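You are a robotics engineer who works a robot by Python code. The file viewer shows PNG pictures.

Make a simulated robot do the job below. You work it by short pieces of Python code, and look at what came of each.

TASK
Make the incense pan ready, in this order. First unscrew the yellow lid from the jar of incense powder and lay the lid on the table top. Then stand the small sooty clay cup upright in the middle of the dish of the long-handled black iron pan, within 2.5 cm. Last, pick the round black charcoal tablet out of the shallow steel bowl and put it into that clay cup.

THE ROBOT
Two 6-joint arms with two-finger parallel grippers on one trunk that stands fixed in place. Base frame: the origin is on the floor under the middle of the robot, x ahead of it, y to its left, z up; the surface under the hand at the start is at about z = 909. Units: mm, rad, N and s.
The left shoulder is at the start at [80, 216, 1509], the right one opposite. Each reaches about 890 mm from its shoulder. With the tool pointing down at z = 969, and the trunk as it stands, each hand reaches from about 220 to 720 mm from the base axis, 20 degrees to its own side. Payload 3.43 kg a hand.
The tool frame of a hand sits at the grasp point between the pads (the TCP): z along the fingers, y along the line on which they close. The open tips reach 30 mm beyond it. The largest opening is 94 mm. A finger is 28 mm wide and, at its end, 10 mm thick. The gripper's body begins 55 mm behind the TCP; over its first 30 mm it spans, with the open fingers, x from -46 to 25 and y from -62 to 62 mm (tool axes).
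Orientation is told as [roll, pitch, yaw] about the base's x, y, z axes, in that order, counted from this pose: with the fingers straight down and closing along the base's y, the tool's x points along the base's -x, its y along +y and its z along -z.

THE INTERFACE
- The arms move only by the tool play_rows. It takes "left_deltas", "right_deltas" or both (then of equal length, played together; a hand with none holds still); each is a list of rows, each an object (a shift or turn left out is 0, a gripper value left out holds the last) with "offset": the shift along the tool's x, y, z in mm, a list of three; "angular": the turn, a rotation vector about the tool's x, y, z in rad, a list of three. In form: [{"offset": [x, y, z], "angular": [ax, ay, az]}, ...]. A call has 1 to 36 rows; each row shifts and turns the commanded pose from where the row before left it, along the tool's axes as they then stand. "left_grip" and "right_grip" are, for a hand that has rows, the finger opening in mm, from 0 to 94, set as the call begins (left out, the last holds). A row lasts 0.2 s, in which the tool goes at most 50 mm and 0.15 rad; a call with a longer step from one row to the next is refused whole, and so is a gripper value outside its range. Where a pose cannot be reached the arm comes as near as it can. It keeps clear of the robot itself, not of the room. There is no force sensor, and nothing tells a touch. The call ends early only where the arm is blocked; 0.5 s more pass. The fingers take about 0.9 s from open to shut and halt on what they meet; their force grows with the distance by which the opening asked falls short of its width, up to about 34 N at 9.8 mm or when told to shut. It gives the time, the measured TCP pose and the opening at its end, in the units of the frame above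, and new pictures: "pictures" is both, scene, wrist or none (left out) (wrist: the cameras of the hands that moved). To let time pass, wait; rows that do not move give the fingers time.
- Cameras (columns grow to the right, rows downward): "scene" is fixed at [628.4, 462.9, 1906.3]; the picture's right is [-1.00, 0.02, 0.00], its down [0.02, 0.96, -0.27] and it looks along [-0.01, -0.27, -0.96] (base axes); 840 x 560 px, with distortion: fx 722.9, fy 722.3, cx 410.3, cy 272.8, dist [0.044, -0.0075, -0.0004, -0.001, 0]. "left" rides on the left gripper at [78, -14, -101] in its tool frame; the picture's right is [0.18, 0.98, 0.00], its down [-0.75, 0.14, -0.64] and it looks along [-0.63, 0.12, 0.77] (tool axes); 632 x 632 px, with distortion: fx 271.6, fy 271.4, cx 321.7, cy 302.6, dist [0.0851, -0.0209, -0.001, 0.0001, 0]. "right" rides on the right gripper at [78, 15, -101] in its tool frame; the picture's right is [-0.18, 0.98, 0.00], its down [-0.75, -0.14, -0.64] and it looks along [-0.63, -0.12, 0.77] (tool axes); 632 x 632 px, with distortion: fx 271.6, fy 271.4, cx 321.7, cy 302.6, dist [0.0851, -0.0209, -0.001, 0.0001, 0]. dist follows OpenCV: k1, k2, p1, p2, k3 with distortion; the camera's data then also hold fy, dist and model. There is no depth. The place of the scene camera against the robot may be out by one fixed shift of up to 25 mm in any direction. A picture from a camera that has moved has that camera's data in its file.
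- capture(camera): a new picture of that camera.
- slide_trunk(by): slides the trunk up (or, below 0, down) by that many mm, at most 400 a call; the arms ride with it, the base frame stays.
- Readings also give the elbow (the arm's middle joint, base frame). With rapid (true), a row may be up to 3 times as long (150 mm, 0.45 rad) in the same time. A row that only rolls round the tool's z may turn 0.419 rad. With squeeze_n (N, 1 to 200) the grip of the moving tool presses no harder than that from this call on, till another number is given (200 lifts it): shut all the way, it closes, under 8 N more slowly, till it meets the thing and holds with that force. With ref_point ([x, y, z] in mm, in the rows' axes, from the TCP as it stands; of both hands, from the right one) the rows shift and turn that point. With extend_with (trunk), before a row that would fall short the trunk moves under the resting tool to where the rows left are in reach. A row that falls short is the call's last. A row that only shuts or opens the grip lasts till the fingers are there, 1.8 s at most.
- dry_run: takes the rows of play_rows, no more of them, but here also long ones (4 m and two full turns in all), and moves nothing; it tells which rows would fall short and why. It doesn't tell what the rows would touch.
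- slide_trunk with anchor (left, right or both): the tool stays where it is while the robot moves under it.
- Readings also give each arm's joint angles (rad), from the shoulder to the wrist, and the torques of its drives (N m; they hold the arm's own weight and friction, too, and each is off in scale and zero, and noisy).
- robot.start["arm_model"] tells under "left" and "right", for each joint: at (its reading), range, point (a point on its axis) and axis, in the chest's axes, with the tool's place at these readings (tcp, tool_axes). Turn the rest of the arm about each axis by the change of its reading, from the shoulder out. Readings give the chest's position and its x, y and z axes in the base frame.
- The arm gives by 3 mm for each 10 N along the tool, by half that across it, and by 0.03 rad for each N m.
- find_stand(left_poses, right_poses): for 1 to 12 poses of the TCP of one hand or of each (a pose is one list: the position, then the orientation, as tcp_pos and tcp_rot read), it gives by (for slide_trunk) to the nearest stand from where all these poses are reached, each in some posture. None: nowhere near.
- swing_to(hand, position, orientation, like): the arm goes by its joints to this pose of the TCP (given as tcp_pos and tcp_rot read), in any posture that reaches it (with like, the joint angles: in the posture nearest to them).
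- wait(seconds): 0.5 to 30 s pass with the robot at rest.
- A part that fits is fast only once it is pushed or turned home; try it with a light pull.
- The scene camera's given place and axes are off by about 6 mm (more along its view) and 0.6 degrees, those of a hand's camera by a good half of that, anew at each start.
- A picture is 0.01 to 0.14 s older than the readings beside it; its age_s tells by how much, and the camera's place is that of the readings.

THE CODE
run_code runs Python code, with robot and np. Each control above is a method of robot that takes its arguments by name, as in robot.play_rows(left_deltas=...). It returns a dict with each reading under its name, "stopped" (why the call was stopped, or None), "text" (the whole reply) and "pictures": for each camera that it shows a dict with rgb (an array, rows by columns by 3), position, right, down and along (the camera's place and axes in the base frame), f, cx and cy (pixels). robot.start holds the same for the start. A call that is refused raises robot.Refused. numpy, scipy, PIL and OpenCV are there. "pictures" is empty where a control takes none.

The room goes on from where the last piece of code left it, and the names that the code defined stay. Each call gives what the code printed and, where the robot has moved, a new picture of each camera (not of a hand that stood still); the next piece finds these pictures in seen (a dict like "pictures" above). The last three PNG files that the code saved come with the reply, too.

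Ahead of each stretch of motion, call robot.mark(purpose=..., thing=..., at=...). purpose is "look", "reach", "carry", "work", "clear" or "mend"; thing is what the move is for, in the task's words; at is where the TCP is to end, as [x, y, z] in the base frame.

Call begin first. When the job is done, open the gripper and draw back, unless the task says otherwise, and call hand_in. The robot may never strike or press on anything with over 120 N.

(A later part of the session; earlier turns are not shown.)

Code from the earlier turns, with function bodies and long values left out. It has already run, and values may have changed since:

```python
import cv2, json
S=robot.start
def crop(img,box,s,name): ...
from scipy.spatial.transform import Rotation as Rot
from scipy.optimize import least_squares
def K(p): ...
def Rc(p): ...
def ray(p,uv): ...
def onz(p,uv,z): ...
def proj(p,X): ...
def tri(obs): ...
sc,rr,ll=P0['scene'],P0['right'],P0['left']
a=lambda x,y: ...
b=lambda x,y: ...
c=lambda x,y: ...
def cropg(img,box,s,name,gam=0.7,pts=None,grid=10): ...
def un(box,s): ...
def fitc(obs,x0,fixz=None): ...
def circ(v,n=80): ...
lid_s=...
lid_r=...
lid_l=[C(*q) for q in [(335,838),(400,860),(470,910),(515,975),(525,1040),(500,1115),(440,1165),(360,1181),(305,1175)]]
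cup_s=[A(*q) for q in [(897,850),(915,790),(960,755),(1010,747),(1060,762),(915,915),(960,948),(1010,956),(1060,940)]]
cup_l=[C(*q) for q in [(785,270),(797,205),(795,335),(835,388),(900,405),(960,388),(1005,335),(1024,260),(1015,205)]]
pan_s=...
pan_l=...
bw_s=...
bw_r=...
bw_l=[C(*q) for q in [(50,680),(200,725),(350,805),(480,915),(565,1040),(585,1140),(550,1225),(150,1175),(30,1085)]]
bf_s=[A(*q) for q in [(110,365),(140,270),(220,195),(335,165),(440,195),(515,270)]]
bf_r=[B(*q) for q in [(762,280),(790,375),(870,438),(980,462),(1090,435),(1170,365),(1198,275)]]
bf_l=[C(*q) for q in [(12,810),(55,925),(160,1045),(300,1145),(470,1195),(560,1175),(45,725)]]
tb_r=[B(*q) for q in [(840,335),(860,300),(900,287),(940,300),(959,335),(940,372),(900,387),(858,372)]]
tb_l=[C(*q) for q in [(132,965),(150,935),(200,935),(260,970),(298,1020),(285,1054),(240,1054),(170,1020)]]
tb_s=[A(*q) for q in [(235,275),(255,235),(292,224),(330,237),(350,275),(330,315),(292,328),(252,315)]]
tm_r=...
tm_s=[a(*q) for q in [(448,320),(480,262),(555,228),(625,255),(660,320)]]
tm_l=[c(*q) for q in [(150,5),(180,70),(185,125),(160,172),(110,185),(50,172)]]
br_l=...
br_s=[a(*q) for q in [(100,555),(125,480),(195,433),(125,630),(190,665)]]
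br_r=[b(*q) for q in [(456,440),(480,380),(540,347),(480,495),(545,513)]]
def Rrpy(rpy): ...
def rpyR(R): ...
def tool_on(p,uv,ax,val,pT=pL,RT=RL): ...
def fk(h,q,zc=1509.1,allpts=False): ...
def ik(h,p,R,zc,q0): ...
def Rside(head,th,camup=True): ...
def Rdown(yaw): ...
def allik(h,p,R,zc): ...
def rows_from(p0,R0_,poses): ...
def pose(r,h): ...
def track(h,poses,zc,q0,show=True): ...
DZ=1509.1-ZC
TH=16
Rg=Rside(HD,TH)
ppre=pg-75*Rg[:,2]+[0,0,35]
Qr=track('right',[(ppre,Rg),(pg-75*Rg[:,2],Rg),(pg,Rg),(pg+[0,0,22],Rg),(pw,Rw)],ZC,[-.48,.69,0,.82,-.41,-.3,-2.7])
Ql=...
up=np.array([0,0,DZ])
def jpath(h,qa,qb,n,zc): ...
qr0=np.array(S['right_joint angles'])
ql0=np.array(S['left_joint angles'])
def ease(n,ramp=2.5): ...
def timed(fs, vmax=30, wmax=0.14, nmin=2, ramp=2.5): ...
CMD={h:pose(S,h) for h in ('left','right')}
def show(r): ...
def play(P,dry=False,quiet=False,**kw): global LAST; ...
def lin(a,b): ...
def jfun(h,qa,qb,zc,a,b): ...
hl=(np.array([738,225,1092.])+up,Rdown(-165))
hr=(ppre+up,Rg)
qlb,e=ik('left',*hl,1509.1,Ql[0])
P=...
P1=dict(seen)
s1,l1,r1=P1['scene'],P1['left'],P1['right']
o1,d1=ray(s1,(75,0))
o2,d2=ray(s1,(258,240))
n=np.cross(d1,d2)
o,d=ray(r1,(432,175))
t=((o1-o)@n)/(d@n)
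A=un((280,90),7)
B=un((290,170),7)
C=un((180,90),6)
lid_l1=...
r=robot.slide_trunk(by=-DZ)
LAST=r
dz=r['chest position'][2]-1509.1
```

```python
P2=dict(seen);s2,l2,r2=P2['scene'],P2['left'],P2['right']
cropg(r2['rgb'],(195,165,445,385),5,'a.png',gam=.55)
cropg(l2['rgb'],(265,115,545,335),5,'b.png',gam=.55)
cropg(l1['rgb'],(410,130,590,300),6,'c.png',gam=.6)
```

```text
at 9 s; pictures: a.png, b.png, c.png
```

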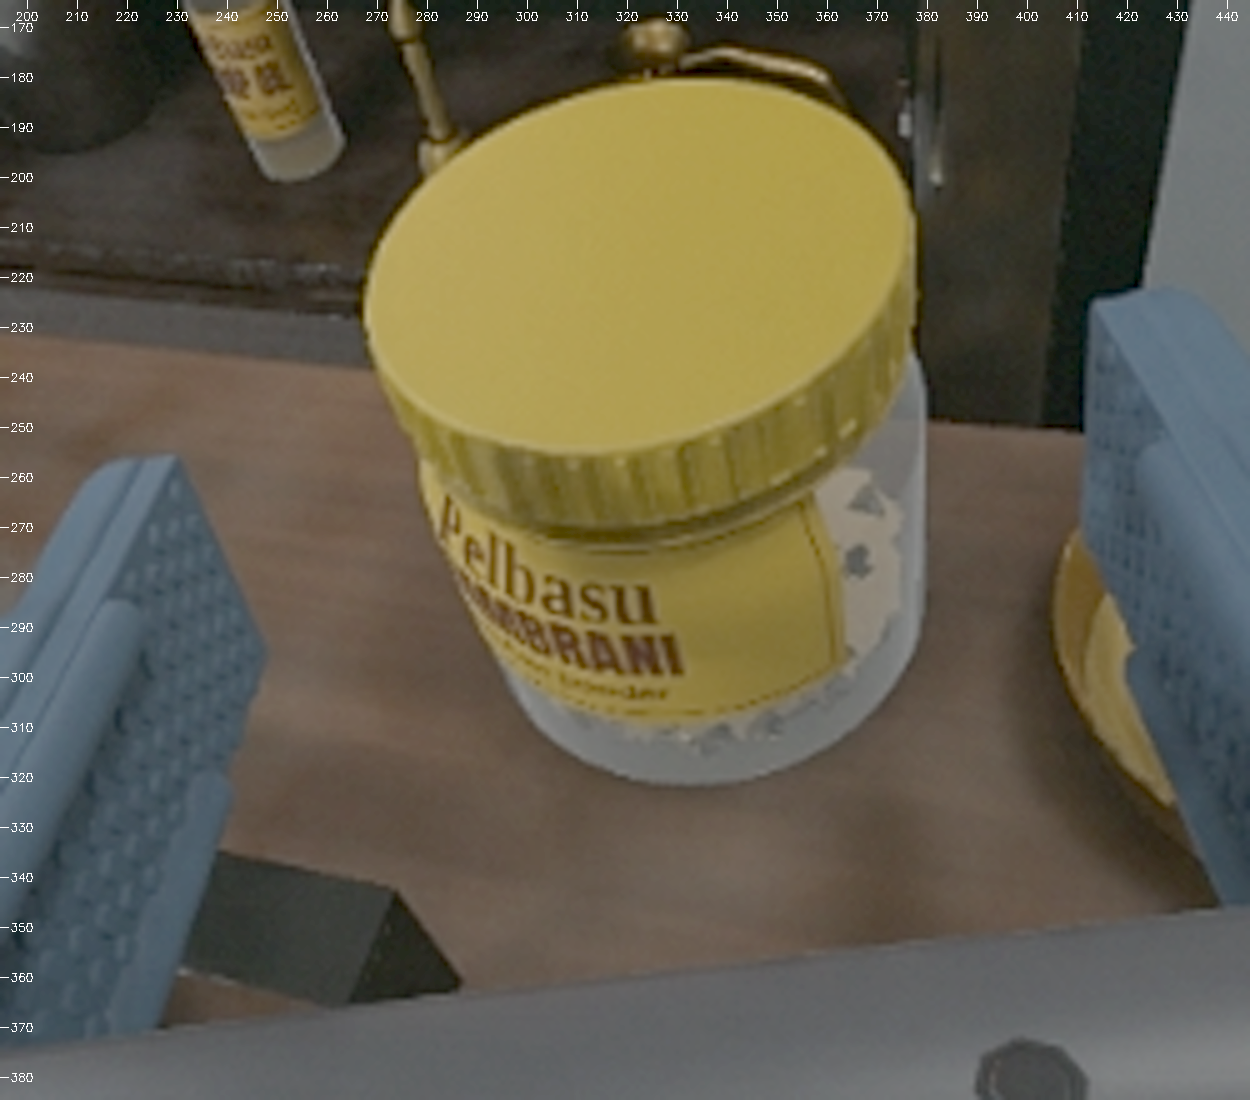

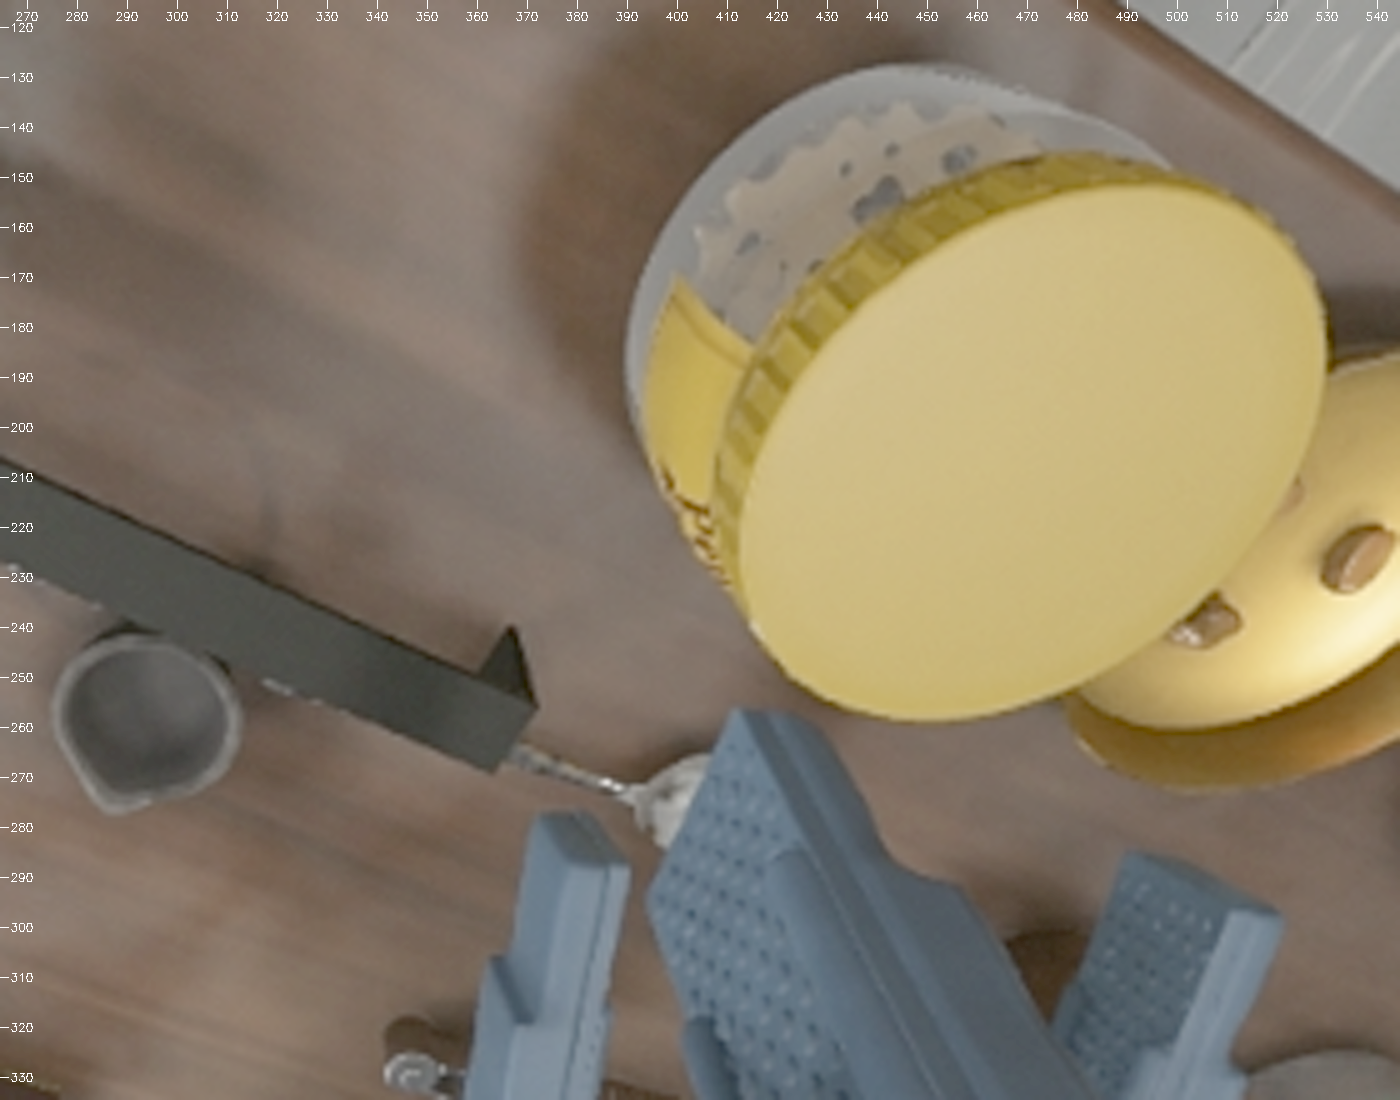

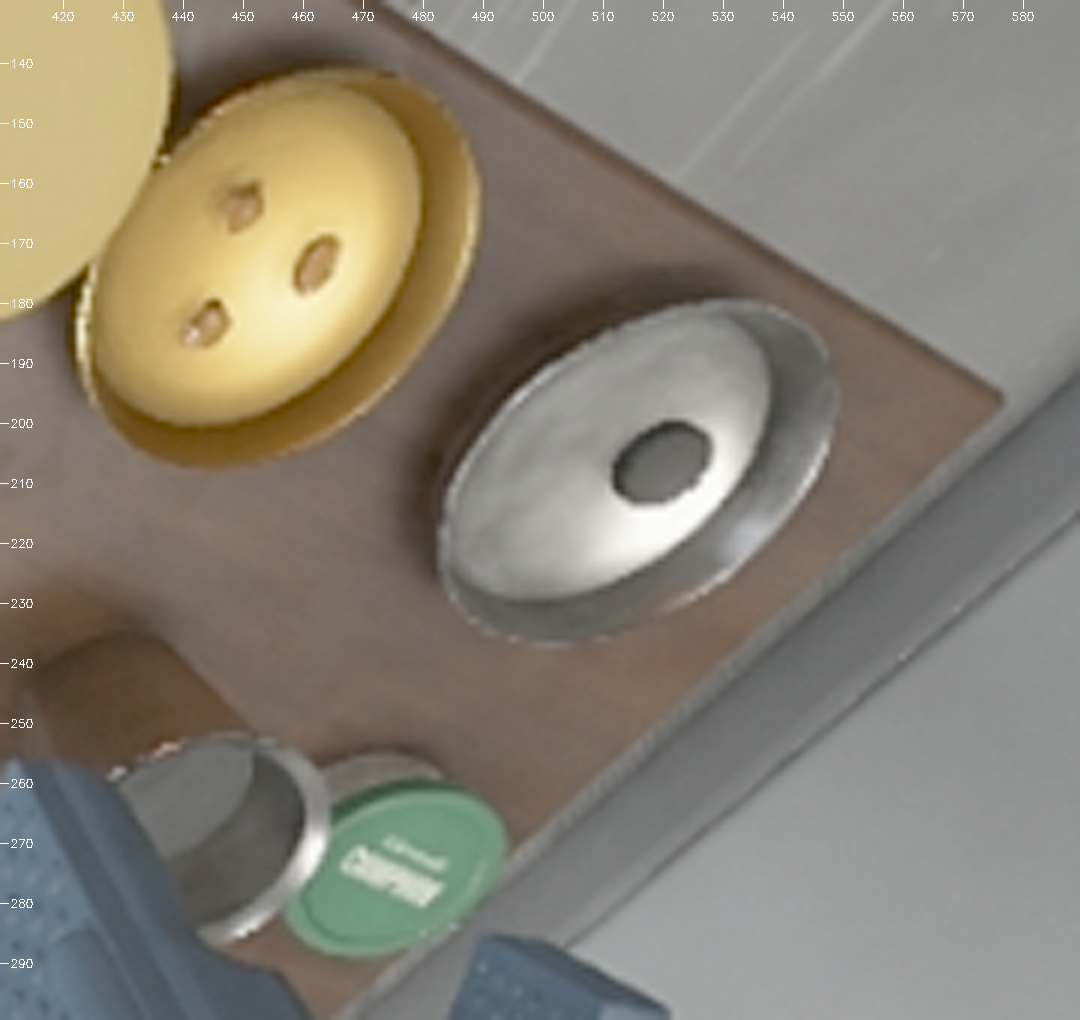

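```python
Ar2=un((195,165),5);Bl2=un((265,115),5);Cl1=un((410,130),6);Al1=un((280,90),7);Bs1=un((290,170),7);Cl0=un((180,90),6)
M=lambda f,L:[f(*q) for q in L]
VIEWS={'s':('scene',sc),'r0':('right',rr),'l0':('left',ll),'l1':('left',l1),'l2':('left',l2),'r2':('right',r2)}
CIRC={'lid':([784,130,998,39],{'s':lid_s,'r0':lid_r,'l0':lid_l,'l1':lid_l1,
  'r2':M(Ar2,[(365,305),(395,220),(480,140),(600,90),(700,80),(810,105),(885,165),(912,235),(880,315),(800,385),(690,438),(570,455),(460,428),(390,372)]),
  'l2':M(Bl2,[(740,550),(775,430),(860,315),(980,225),(1130,183),(1240,212),(1310,290),(1325,370),(1295,480),(1215,590),(1080,685),(930,720),(820,700),(755,630)])}),
 'cup':([654,220,930,21],{'s':cup_s,'l0':cup_l,'l1':M(Al1,[(70,760),(85,700),(150,665),(210,685),(245,745),(240,795)]),'l2':M(Bl2,[(52,715),(75,660),(135,633),(200,655),(240,710),(230,765)])}),
 'pan':([697,421,962,68],{'s':pan_s,'l0':pan_l}),
 'bowl':([785,-106,934,47.5],{'s':bw_s,'r0':bw_r,'l0':bw_l,'l1':M(Cl1,[(438,545),(470,455),(560,360),(660,310),(740,298),(810,325),(838,395),(810,480),(735,570),(640,625),(550,646),(470,620)])}),
 'bowlf':([785,-106,918,41],{'s':bf_s,'r0':bf_r,'l0':bf_l,'l1':M(Cl1,[(470,585),(530,602),(620,578),(700,520),(755,445),(770,385),(745,330)])}),
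 'tab':([793,-122,919,11.3],{'s':tb_s,'r0':tb_r,'l0':tb_l}),
 'tumb':([665,-34,995,37.6],{'s':tm_s,'r0':tm_r,'l0':tm_l}),
 'brass':([785,20,933,47],{'s':br_s,'r0':br_r,'l0':br_l,'l1':M(Cl1,[(72,335),(110,425),(210,466),(330,430),(430,335),(481,210),(440,100),(340,66),(240,95)])})}
PTS={'hfar':([703,151,948],{'l1':Al1(524,722),'s':Bs1(434,491),'l0':Cl0(483,514),'r0':b(975,198),'r2':Ar2(395,890),'l2':Bl2(537,708)}),
 'hnear':([685,151,948],{'l1':Al1(490,802),'s':Bs1(528,488),'l0':Cl0(488,402),'r0':b(995,141),'l2':Bl2(495,773)}),
 'hfoot':([703,151,909],{'l1':Al1(508,672),'r0':b(917,165),'l2':Bl2(513,626)}),
 'spout':([629,220,928],{'s':Bs1(827,848),'l0':Cl0(937,76),'l1':Al1(122,868),'l2':Bl2(108,812)}),
 'c1':([840,-200,909],{'s':(266.3,34),'r0':b(143,548),'l1':Cl1(1004,398)}),
 'c2':([841,543,909],{'s':(245,541),'l0':un((370,240),5)(628,298)}),
 'hinge':([581,110,925],{'s':a(799,788),'r0':(541,47),'l2':Bl2(410,1075)}),
 'pf1':([697,439,945],{'s':un((290,370),8)(532,675),'l0':un((420,135),7)(584,561)}),
 'pf2':([678,423,945],{'s':un((290,370),8)(650,572),'l0':un((420,135),7)(565,432)}),
 'res1':([785,20,918],{'l0':c(512,427),'l1':Cl1(240,207)}),
 'res2':([785,20,918],{'l0':c(443,410),'l1':Cl1(317,263),'r0':b(518,433),'l2':Bl2(1357,558)})}
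ONTABLE=['hfoot','c1','c2']
# tool-fixed points: inner tip corners seen by own camera
TOOLP=[('l0',pose(S,'left'),(1,47),un((370,240),5)(218,83)),('l0',pose(S,'left'),(-1,47),un((370,240),5)(124,272)),('l0',pose(S,'left'),(1,-47),un((50,210),5)(918,78)),('l0',pose(S,'left'),(-1,-47),un((50,210),5)(924,300)),
 ('r2',pose(LAST,'right'),(1,-47),Ar2(177,456)),('r2',pose(LAST,'right'),(-1,-47),Ar2(268,655)),('r2',pose(LAST,'right'),(1,47),Ar2(1092,300)),('r2',pose(LAST,'right'),(-1,47),Ar2(1082,525))]
CAL={k:np.zeros(6) for k in ('scene','left','right')}
def corr(p,d):
    R=Rc(p);q=dict(p);q['position']=np.array(p['position'])+R.T@d[3:]
    Rn=Rot.from_rotvec(d[:3]).as_matrix()@R;q['right'],q['down'],q['along']=Rn;return q
def und(p,uvs):
    n=cv2.undistortPointsIter(np.array(uvs,float).reshape(-1,1,2),K(p),np.array(p['dist'],float),None,None,(3,100,1e-10))[:,0];return np.c_[n,np.ones(len(n))]
def BA(verbose=True):
    cams=['scene','left','right'];vs=list(VIEWS);cs=list(CIRC);ps=list(PTS)
    x0=np.r_[np.zeros(18),np.zeros(6*len(vs)),np.concatenate([CIRC[k][0] for k in cs]),np.concatenate([PTS[k][0] for k in ps]),909,13.3,30].astype(float)
    U={(k,v):und(VIEWS[v][1],L) for k in cs for v,L in CIRC[k][1].items()}
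    UP={(k,v):und(VIEWS[v][1],[L])[0] for k in ps for v,L in PTS[k][1].items()}
    UT=[und(VIEWS[t[0]][1],[t[3]])[0] for t in TOOLP]
    o1=18+6*len(vs);o2=o1+4*len(cs)
    def res(x):
        out=[];V={};V0={}
        for i,k in enumerate(cams): out.append(x[6*i:6*i+6]/(np.r_[[.007]*3,[10]*3] if k=='scene' else np.r_[[.004]*3,[2.]*3]))
        for i,v in enumerate(vs):
            e=x[18+6*i:24+6*i];out.append(e/np.r_[[.0015]*3,[.6]*3]);j=cams.index(VIEWS[v][0])
            q=corr(VIEWS[v][1],x[6*j:6*j+6]+e);V[v]=(q['position'],Rc(q),q['f'])
            q=corr(VIEWS[v][1],x[6*j:6*j+6]);V0[v]=(q['position'],Rc(q),q['f'])
        for i,k in enumerate(cs):
            cx,cy,cz,cr=x[o1+4*i:o1+4*i+4]
            for v in CIRC[k][1]:
                o,R,f=V[v];d=U[k,v]@R;t=(cz-o[2])/d[:,2];X=o+d*t[:,None]
                out.append((np.hypot(X[:,0]-cx,X[:,1]-cy)-cr)*f/t/0.7)
        for i,k in enumerate(ps):
            X=x[o2+3*i:o2+3*i+3]
            for v in PTS[k][1]:
                o,R,f=V[v];cc=R@(X-o);out.append((cc[:2]/cc[2]-UP[k,v][:2])*f/0.7)
            if k in ONTABLE: out.append([(X[2]-x[-3])/1.])
        for (v,(pT,RT),(sx,y),_),u in zip(TOOLP,UT):
            o,R,f=V0[v];cc=R@(pT+RT@np.array([sx*x[-2],y,x[-1]])-o);out.append((cc[:2]/cc[2]-u[:2])*f/1.)
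        out.append([(x[-3]-909)/1.5,(x[-2]-13.5)/.7,(x[-1]-30)/.5])
        return np.concatenate(out)
    r=least_squares(res,x0,loss='soft_l1',x_scale='jac');x=r.x
    for i,k in enumerate(cams): CAL[k]=x[6*i:6*i+6]
    E={k:x[o1+4*i:o1+4*i+4] for i,k in enumerate(cs)};E.update({k:x[o2+3*i:o2+3*i+3] for i,k in enumerate(ps)})
    if verbose:
        print('rms',np.sqrt(np.mean(r.fun**2)).round(2),'max',np.abs(r.fun).max().round(1),'table,tip',x[-3:].round(1))
        for k in cams: print(k,np.degrees(CAL[k][:3]).round(2),CAL[k][3:].round(1))
        for k in E: print(k,E[k].round(1))
    return E
np.set_printoptions(suppress=True)
E=BA()
cr2=corr(r2,CAL['right'])
lb=M(Ar2,[(450,490),(520,520),(600,528),(700,515),(790,480),(860,430)])
for z in (980,983,986): print('lid bottom',fitc([(cr2,lb)],[784,130,998,38],z))
ft=M(Ar2,[(540,735),(610,775),(690,786),(780,768),(860,715),(910,650)])
for z in (909,912): print('foot',fitc([(cr2,ft)],[784,130,998,38],z))
L=E['lid']
cropg(r2['rgb'],(195,165,445,385),5,'a.png',gam=.55,pts=[proj(cr2,circ(L)),proj(cr2,circ([L[0],L[1],983,L[3]])),proj(cr2,circ([L[0],L[1],970,39])),proj(cr2,circ([L[0],L[1],912,39]))])
```

```text
rms 0.64 max 3.4 table,tip [908.5  13.4  29.6]
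scene [ 0.15 -0.11  0.3 ] [-0.5 -1.9 10. ]
left [-0.48 -0.13 -0.09] [-0.8  1.9 -1.8]
right [-0.5  -0.07  0.27] [-0.3 -0.7  0.2]
lid [782.9 129.9 995.8  38.7]
cup [652.5 220.4 927.1  21.3]
pan [693.2 419.5 966.1  67.4]
bowl [ 782.  -104.5  933.2   46.9]
bowlf [ 781.8 -103.9  916.5   40.8]
tab [ 788.2 -119.8  920.8   11. ]
tumb [663.1 -34.1 994.6  36.6]
brass [782.3  20.  932.   47.1]
hfar [701.4 150.8 945.1]
hnear [682.9 150.5 944.8]
hfoot [701.  152.  908.7]
spout [625.2 219.9 926.7]
c1 [ 837.4 -196.4  908. ]
c2 [837.8 541.4 908.6]
hinge [578.3 111.2 925. ]
pf1 [694.  437.7 948.9]
pf2 [675.3 422.2 948.3]
res1 [792.1  31.7 916.3]
res2 [790.2   4.6 917. ]
lid bottom (array([788. , 131.5, 980. ,  42. ]), 0.07)
lid bottom (array([784.8, 129.9, 983. ,  41. ]), 0.07)
lid bottom (array([781.5, 128.4, 986. ,  40.1]), 0.06)
foot (array([787.9, 132.8, 909. ,  41.9]), 0.24)
foot (array([785.8, 131.8, 912. ,  41.3]), 0.23)
at 9 s; pictures: a.png
```

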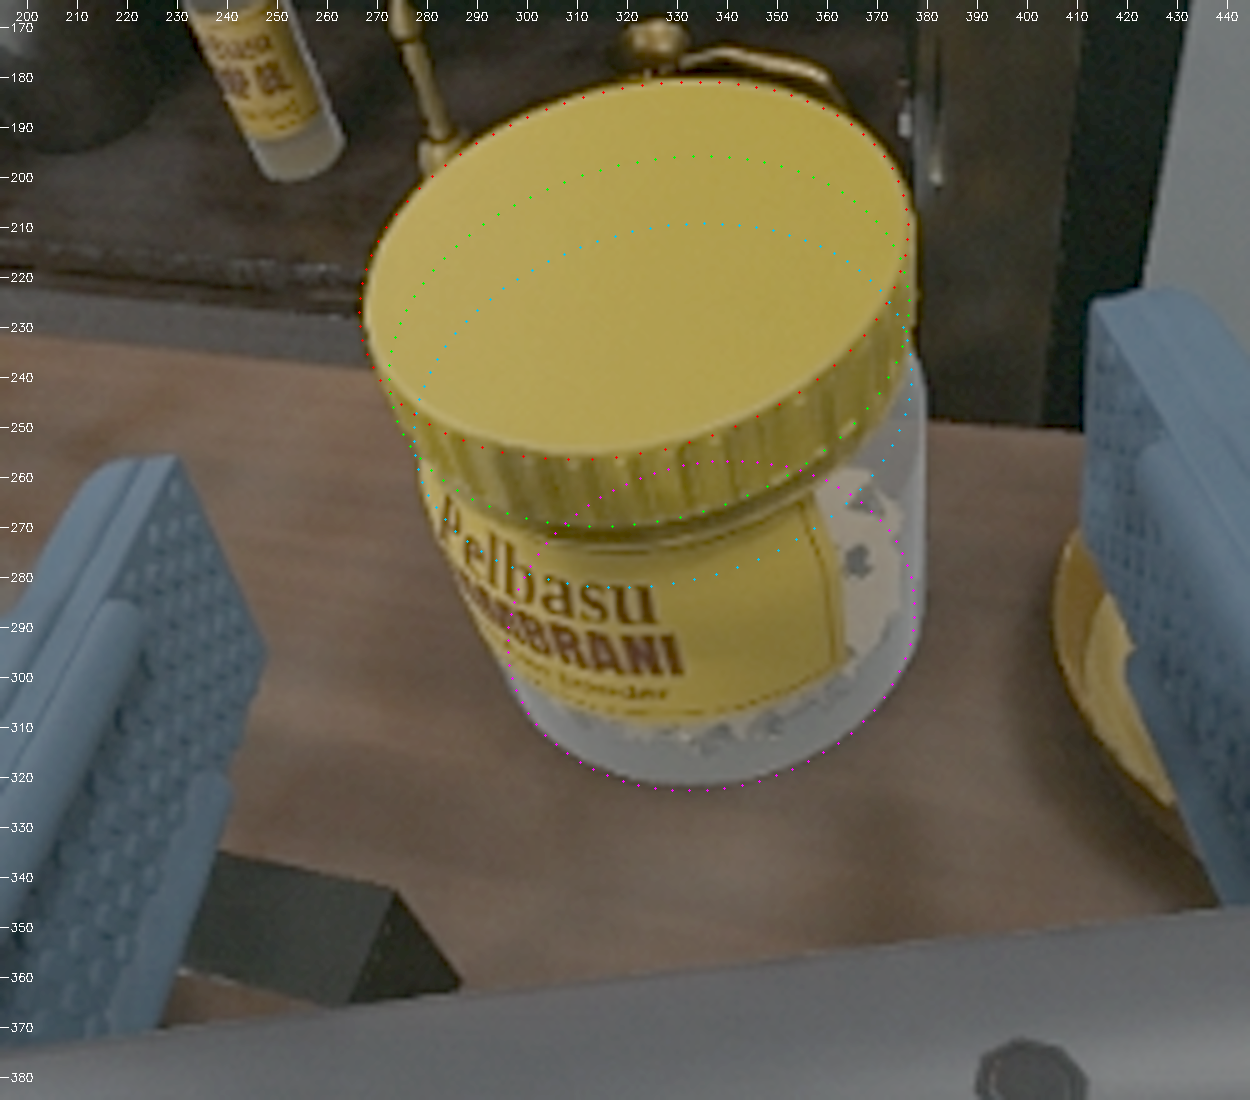

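```python
def bez(pts,Ra,Rb,rf=lambda s:s):
    pts=[np.array(p,float) for p in pts];rv=Rot.from_matrix(Ra.T@Rb).as_rotvec()
    def f(s):
        q=pts
        while len(q)>1: q=[q[i]*(1-s)+q[i+1]*s for i in range(len(q)-1)]
        return q[0],Ra@Rot.from_rotvec(rv*rf(s)).as_matrix()
    return f
JH=954;D=15
J=np.array([783.5,129.4,JH]);pg=J-D*Rg[:,2]
p0,R_=CMD['right']
P=timed({'right':bez([p0,pg-35*Rg[:,2]+[0,0,3],pg],R_,Rg)},vmax=16)
print(len(P['right']))
robot.mark(purpose='reach',thing='jar of incense powder',at=pg.tolist())
r=play(P)
```

```text
9
t 11.0 stopped None chest [-0.0, -0.2, 1314.3]
left [ 737.2  225.4 1091.5] [  -0.1   -0.2 -165.1] open 94.0 err [-0.8  0.4  0.1] [-0.   0.2 -0.1] 
   q [0.016, 1.182, 0.0, 0.777, -0.002, -1.962, -2.896] tau [0.15, 25.62, 0.09, 6.32, 0.21, 0.04, -0.07]
right [770.7 122.2 957.8] [  -0.7   73.9 -160.5] open 94.0 err [ 0.7 -2.3 -0.3] [0.1 0.2 0.1] 
   q [-0.492, 0.677, 0.0, 0.885, -0.463, -0.304, -2.655] tau [-0.87, 16.29, 0.51, 9.47, 0.1, 1.37, -0.17]
at 11 s; pictures: scene, right
```

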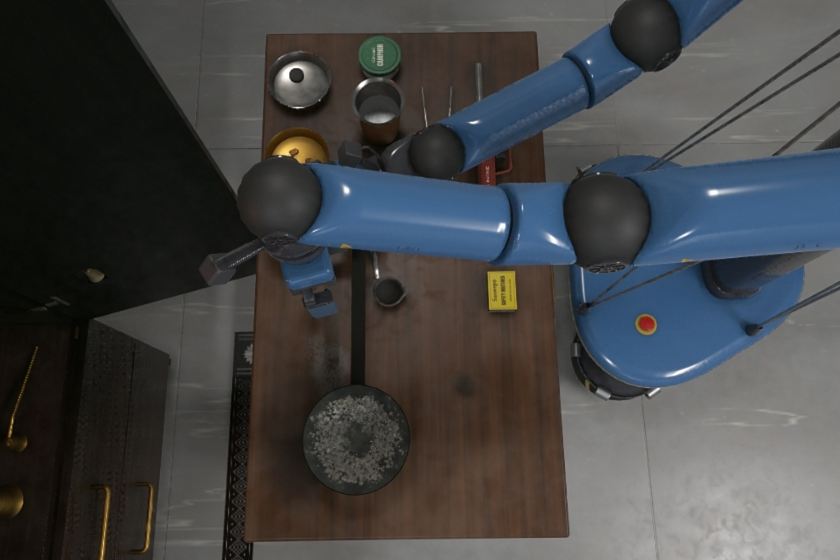

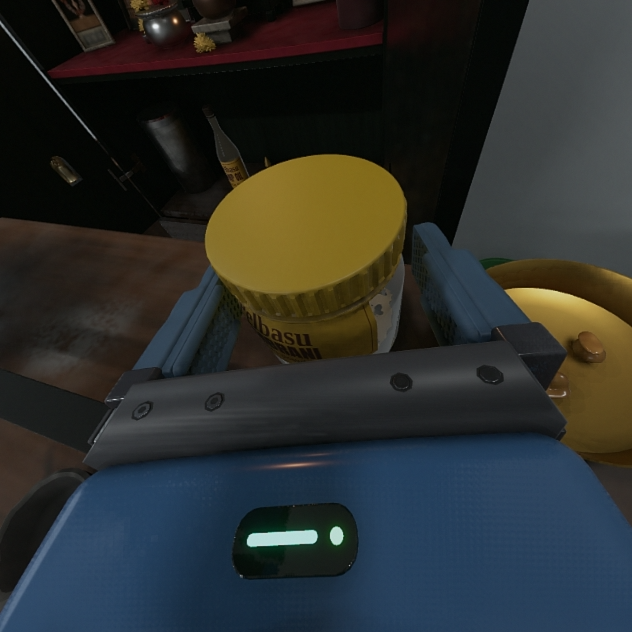

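```python
from scipy.ndimage import map_coordinates, gaussian_filter
def edge_pts(p,v,chan=lambda im:im.sum(2),span=4,n=72,sign=-1,keep=None,minmag=0):
    # refine projected circle v to the strongest edge along its normals
    im=gaussian_filter(chan(p['rgb'].astype(float)),0.7)
    uv=proj(p,circ(v,n+1))[:-1];c=uv.mean(0);out=[]
    for i in range(n):
        if keep is not None and not keep(uv[i]): continue
        t=uv[(i+1)%n]-uv[i-1];nn=np.array([t[1],-t[0]]);nn/=np.linalg.norm(nn)
        if nn@(uv[i]-c)<0: nn=-nn
        s=np.arange(-span,span+.01,.1);q=uv[i]+s[:,None]*nn
        g=np.gradient(map_coordinates(im,[q[:,1],q[:,0]],order=3,mode='nearest'),s);g=g*sign if sign else np.abs(g)
        k=np.argmax(g)
        if 2<k<len(s)-3 and g[k]>minmag: out.append(tuple(q[k]))
    return out
r3=seen['right'];cr3=corr(r3,CAL['right'])
pts=edge_pts(cr3,E['lid'],span=7,minmag=6)
print(len(pts),fitc([(cr3,pts)],E['lid'],995.8),fitc([(cr3,pts)],E['lid']))
v,_=fitc([(cr3,pts)],E['lid'],995.8)
pT,RT=pose(LAST,'right');print('jar in tool',RT.T@(np.array([v[0],v[1],JH])-pT))
cropg(r3['rgb'],(170,140,470,390),4,'a.png',gam=.6,pts=[proj(cr3,circ(E['lid'])),pts])
print(fk('right',LAST['right_joint angles'],1314.3)[0],fk('left',LAST['left_joint angles'],1314.3)[0])
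```

```text
72 (array([783.5, 128.7, 995.8,  38.3]), 0.35) (array([ 705.7,   83.6, 1060.2,    0. ]), 0.0)
jar in tool [ 0.30814124 -1.68818555 14.75076535]
[769.94624496 122.91632074 958.95474434] [ 736.31797616  226.37680613 1092.63058971]
at 11 s; pictures: a.png
```

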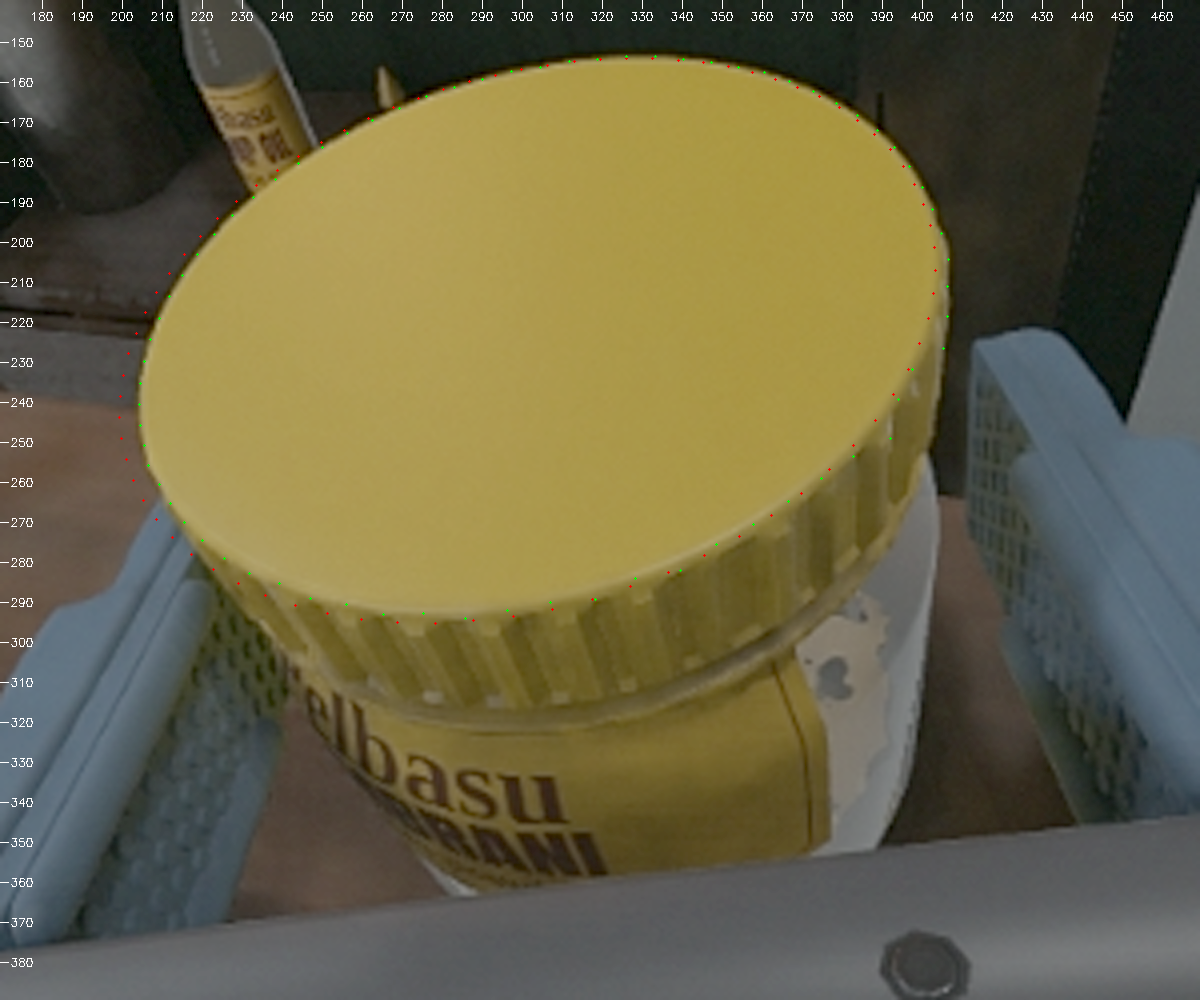

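```python
robot.mark(purpose='reach',thing='jar of incense powder',at=pg.tolist())
r=play({'right':[CMD['right']]},right_grip=0)
GRIP_POSE=pose(r,'right')
if 74<r['right_opening']<85:
    Jw=np.array([718,98,JH+22.]);Rw=Rside(14,TH);pw=Jw-D*Rw[:,2]
    p0,R_=CMD['right'];l0_,RL_=CMD['left'];lh=np.array([718,98,1072.])
    fl=bez([l0_,(l0_+lh)/2+[6,0,4],lh],RL_,Rdown(-177))
    P=timed({'right':bez([p0,p0+[0,0,26],pw+[25,8,0],pw],R_,Rw,rf=lambda s:s*s),'left':lambda s:fl(s**1.6)},vmax=24,nmin=11)
    print(len(P['left']))
    d=play(P,dry=True)
    if 'every row' in d['text']:
        robot.mark(purpose='carry',thing='jar of incense powder',at=pw.tolist())
        r=play(P)
```

```text
t 12.3 stopped None chest [-0.2, -0.2, 1314.3]
left [ 737.   225.3 1091.6] [  -0.1   -0.1 -165.1] open 94.0 err [-1.   0.3  0.2] [ 0.   0.1 -0.1] 
   q [0.016, 1.182, 0.0, 0.777, -0.002, -1.962, -2.896] tau [-1.21, 25.06, 0.49, 6.15, 0.11, 0.14, 0.12]
right [769.2 122.6 959. ] [  -0.6   73.9 -160.5] open 80.9 err [-0.8 -1.9  0.9] [0.1 0.2 0. ] 
   q [-0.492, 0.674, 0.0, 0.89, -0.457, -0.305, -2.66] tau [-1.16, 15.73, 0.6, 8.34, 0.11, 1.13, -0.16]
11
every row is in reach
t 15.0 stopped None chest [-0.0, -0.2, 1314.3]
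left [ 716.8  100.6 1073. ] [   0.1    0.1 -176.7] open 94.0 err [-1.2  2.6  1. ] [-0.1 -0.1  0.3] 
   q [-0.18, 1.107, 0.0, 0.874, 0.003, -1.979, -2.904] tau [-1.12, 24.25, 0.54, 7.14, 0.17, -0.02, -0.02]
right [704.7  93.5 979.6] [  -0.1   74.  -166.2] open 70.1 err [ 0.7 -1.  -0.5] [ 0.  0. -0.] 
   q [-0.543, 0.44, 0.0, 1.358, -0.532, -0.586, -2.599] tau [-1.27, 13.4, 0.34, 8.68, -0.05, 1.07, -0.11]
at 15 s; pictures: scene, right, left
```

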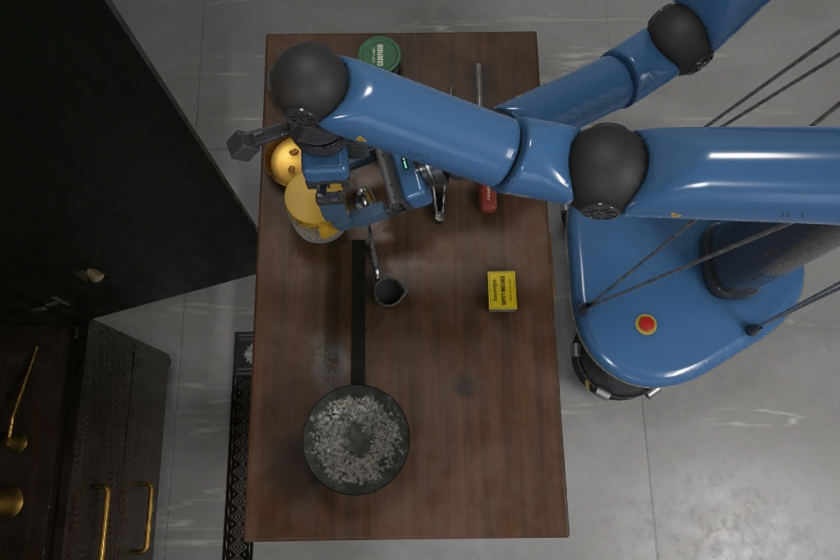

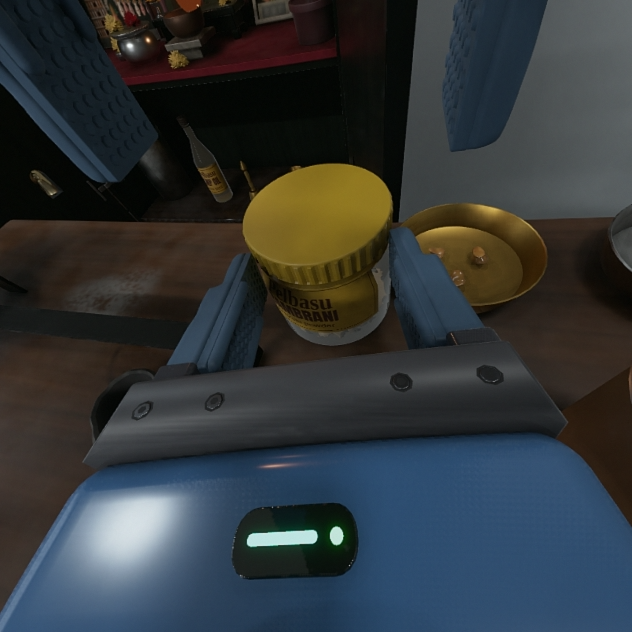

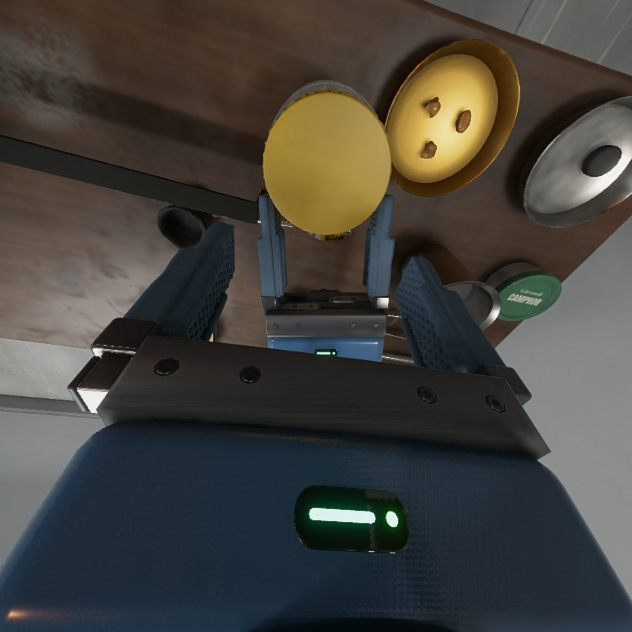

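```python
P4=dict(seen);cs4,cl4,cr4=corr(P4['scene'],CAL['scene']),corr(P4['left'],CAL['left']),corr(P4['right'],CAL['right'])
print(tri([(cl4,(327,162)),(cr4,(318,212))]))
cropg(cr4['rgb'],(200,140,460,390),5,'a.png',gam=.55)
cropg(cl4['rgb'],(220,60,440,330),4,'b.png',gam=.6)
cropg(cs4['rgb'],(250,120,450,320),6,'c.png',gam=.6)
```

```text
(array([753.6, 104.8, 989.4]), [1.2, 1.2])
at 15 s; pictures: a.png, b.png, c.png
```

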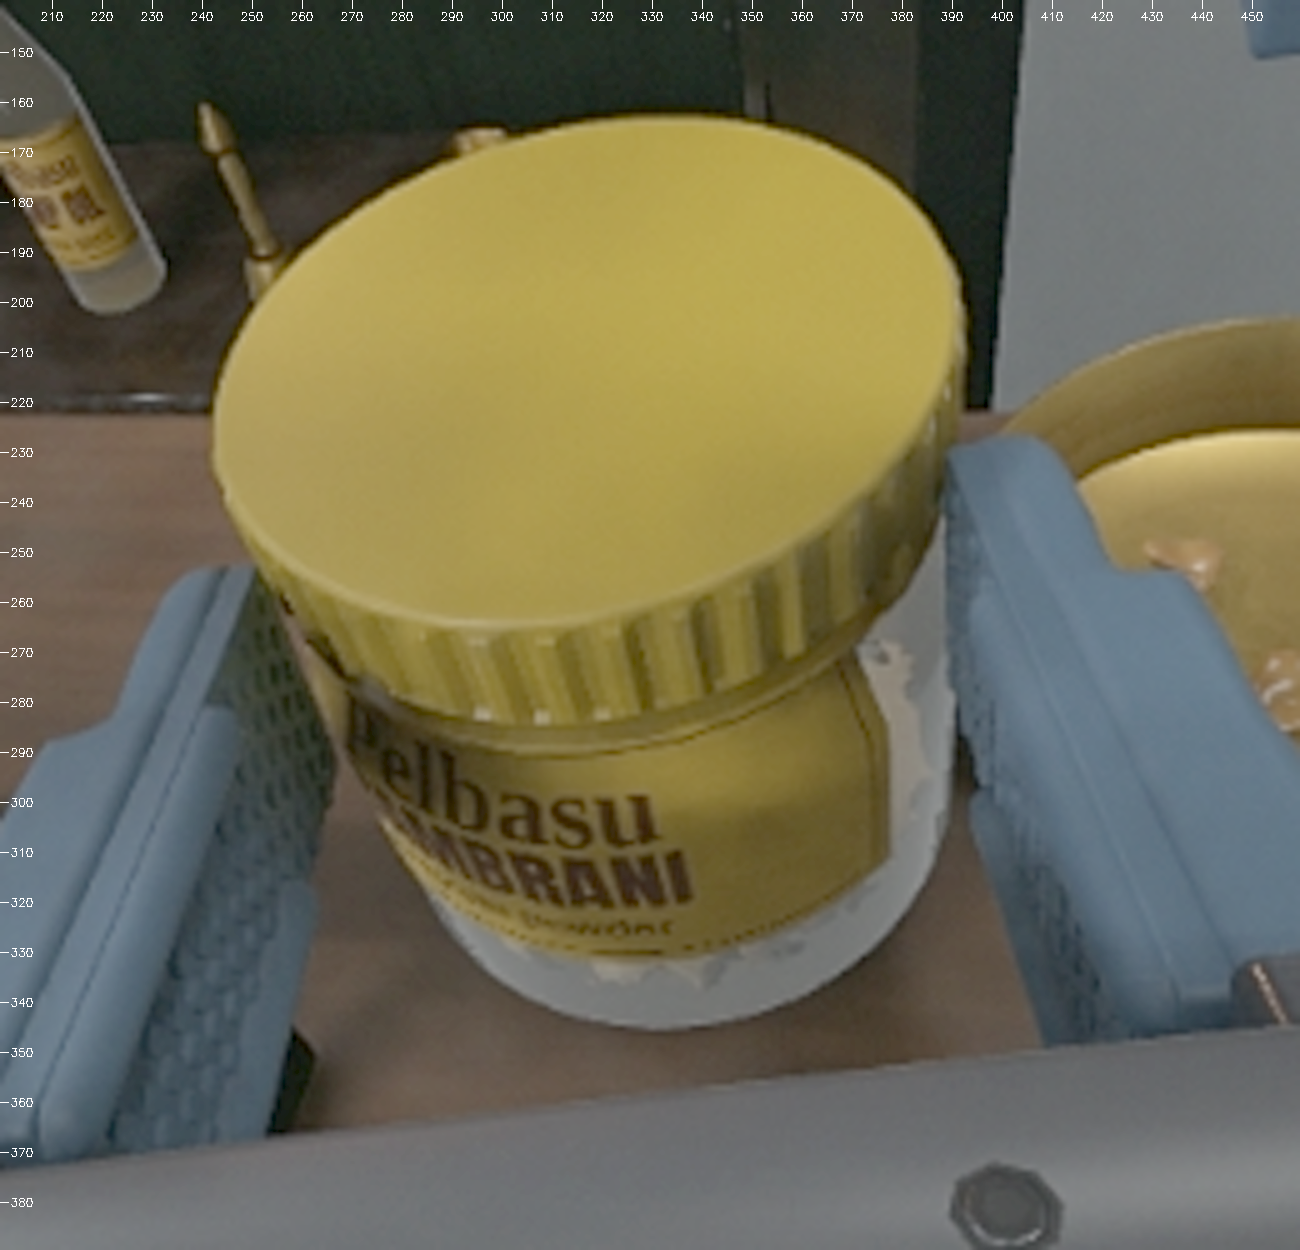

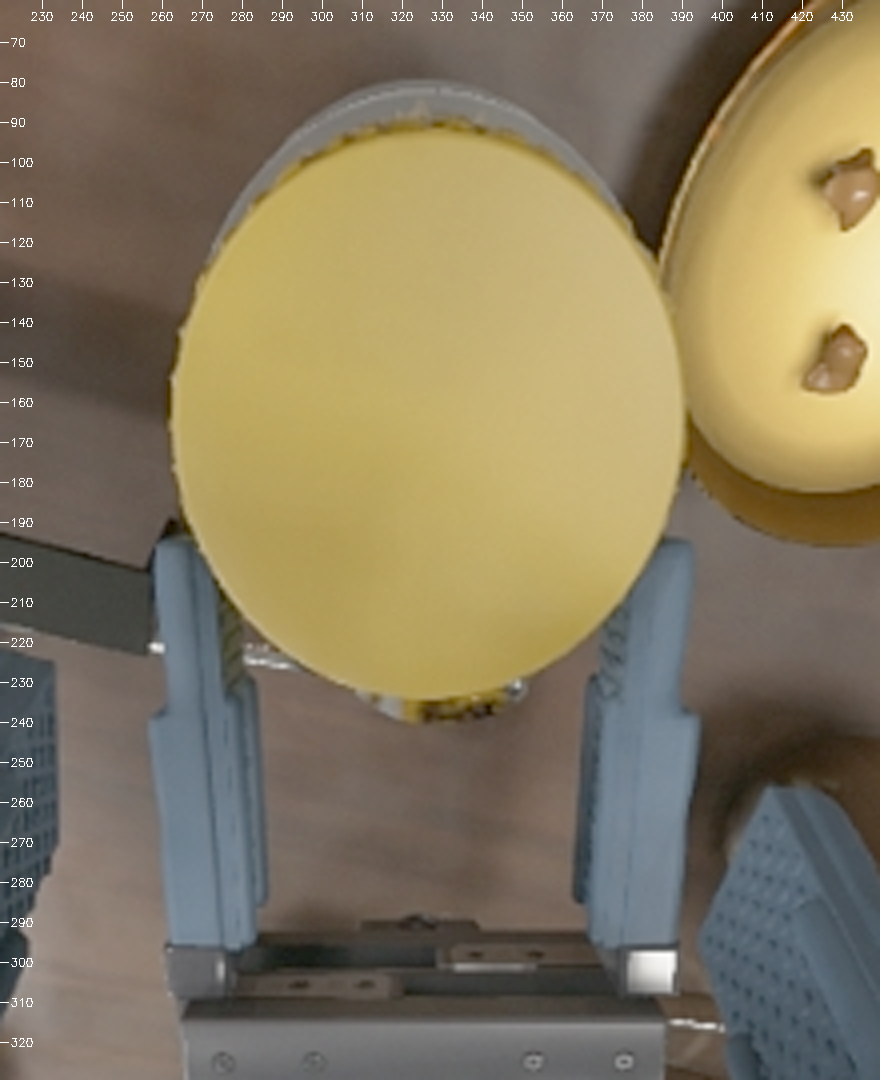

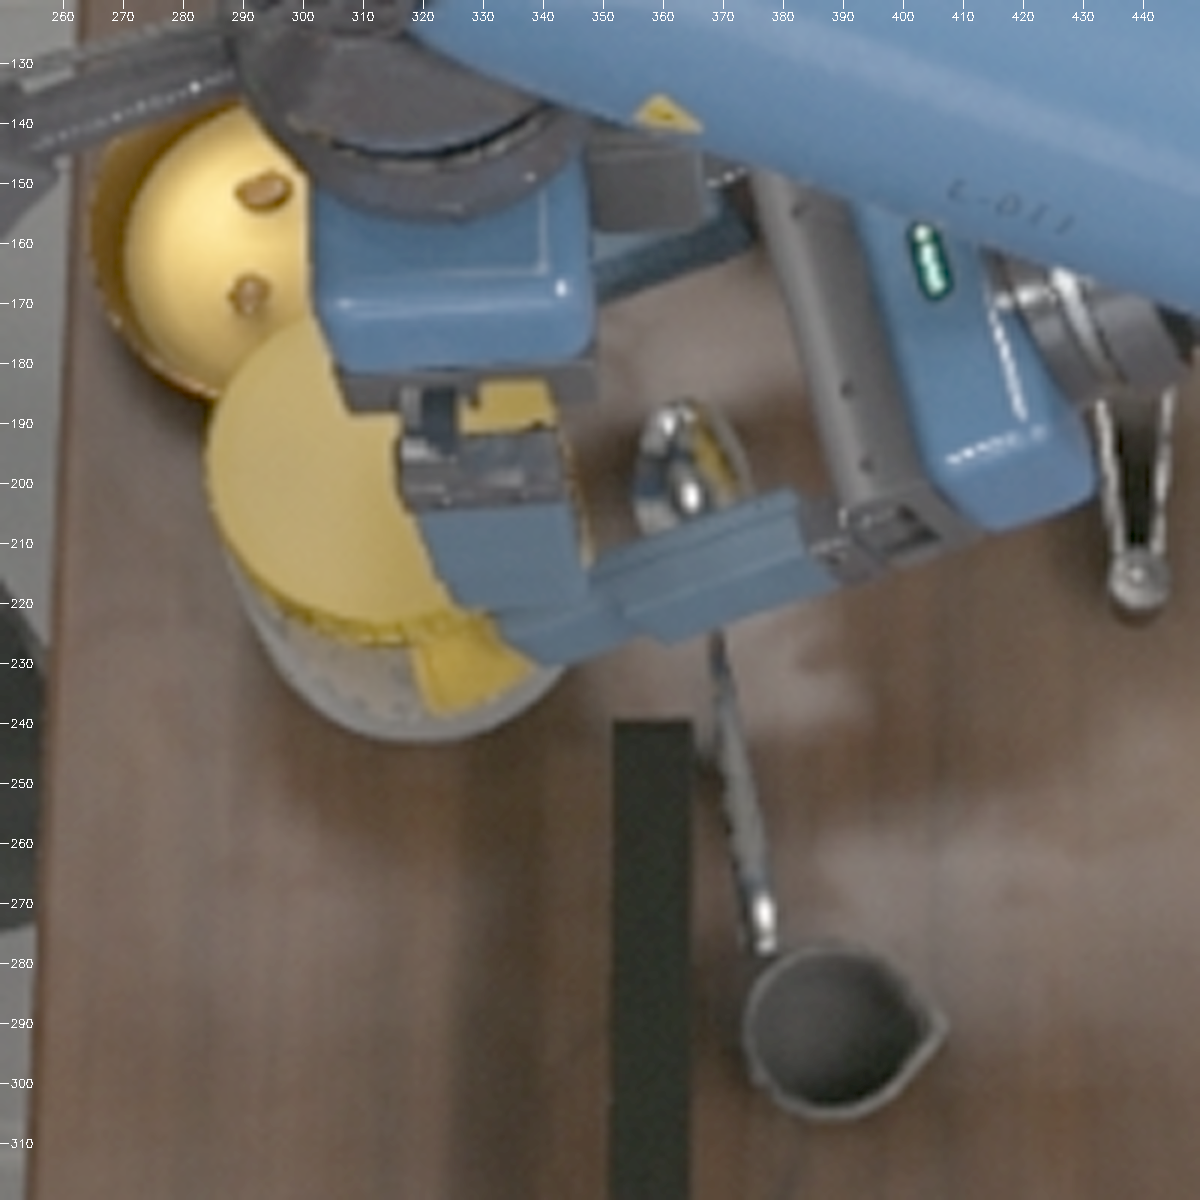

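```python
A=un((200,140),5);B=un((220,60),4);C=un((250,120),6)
lr=M(A,[(215,445),(245,330),(330,235),(450,160),(560,125),(680,115),(800,135),(900,190),(955,290),(930,400),(850,505),(730,580),(600,618),(480,628),(350,595),(255,525)])
l_l=M(B,[(172,420),(195,310),(250,215),(330,150),(425,130),(530,155),(610,220),(665,310),(685,420),(665,530),(600,625),(520,680),(425,698),(330,678),(245,615),(190,520)])
ls=M(C,[(206,470),(225,395),(280,335),(230,550),(290,605),(370,628),(430,615)])
def fit3(obs,x0):
    def res(v):
        n=np.array([v[4],v[5],1.]);n/=np.linalg.norm(n);out=[]
        for p,pts in obs:
            d=und(p,pts)@Rc(p);o=p['position'];t=((v[:3]-o)@n)/(d@n);X=o+d*t[:,None];out.append(np.linalg.norm(X-v[:3],axis=1)-v[3])
        return np.concatenate(out)
    r=least_squares(res,np.r_[x0,0,0]);return r.x[:4].round(1),np.degrees(r.x[4:]).round(1),np.sqrt(np.mean(r.fun**2)).round(2)
print(fit3([(cr4,lr),(cl4,l_l),(cs4,ls)],[750,105,996,38.5]),fitc([(cr4,lr),(cl4,l_l),(cs4,ls)],[750,105,996,38.5]))
for o in [(cr4,lr),(cl4,l_l),(cs4,ls)]: print(fitc([o],[750,105,996,38.5],995.8))
cp=robot.capture(camera='right');print(cp['text'])
cropg(cl4['rgb'],(360,20,632,340),4,'a.png',gam=.6,pts=[proj(cl4,circ(E['brass'])),proj(cl4,circ(E['bowl'])),proj(cl4,circ(E['tab'])),proj(cl4,circ(E['tumb']))])
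cropg(cs4['rgb'],(250,120,450,520),3,'b.png',gam=.6,pts=[proj(cs4,circ(E['brass'])),proj(cs4,circ(E['pan'])),proj(cs4,circ(E['cup']))])
```

```text
(array([748.3, 104.7, 996.4,  38.6]), array([-0.4,  1.3]), np.float64(0.96)) (array([748.4, 104.5, 996.3,  38.6]), 1.02)
(array([749.7, 103.6, 995.8,  38.5]), 0.52)
(array([747.4, 104.7, 995.8,  38.7]), 0.31)
(array([749.9, 106.5, 995.8,  38. ]), 0.26)
taken
at 15 s; pictures: a.png, b.png
```

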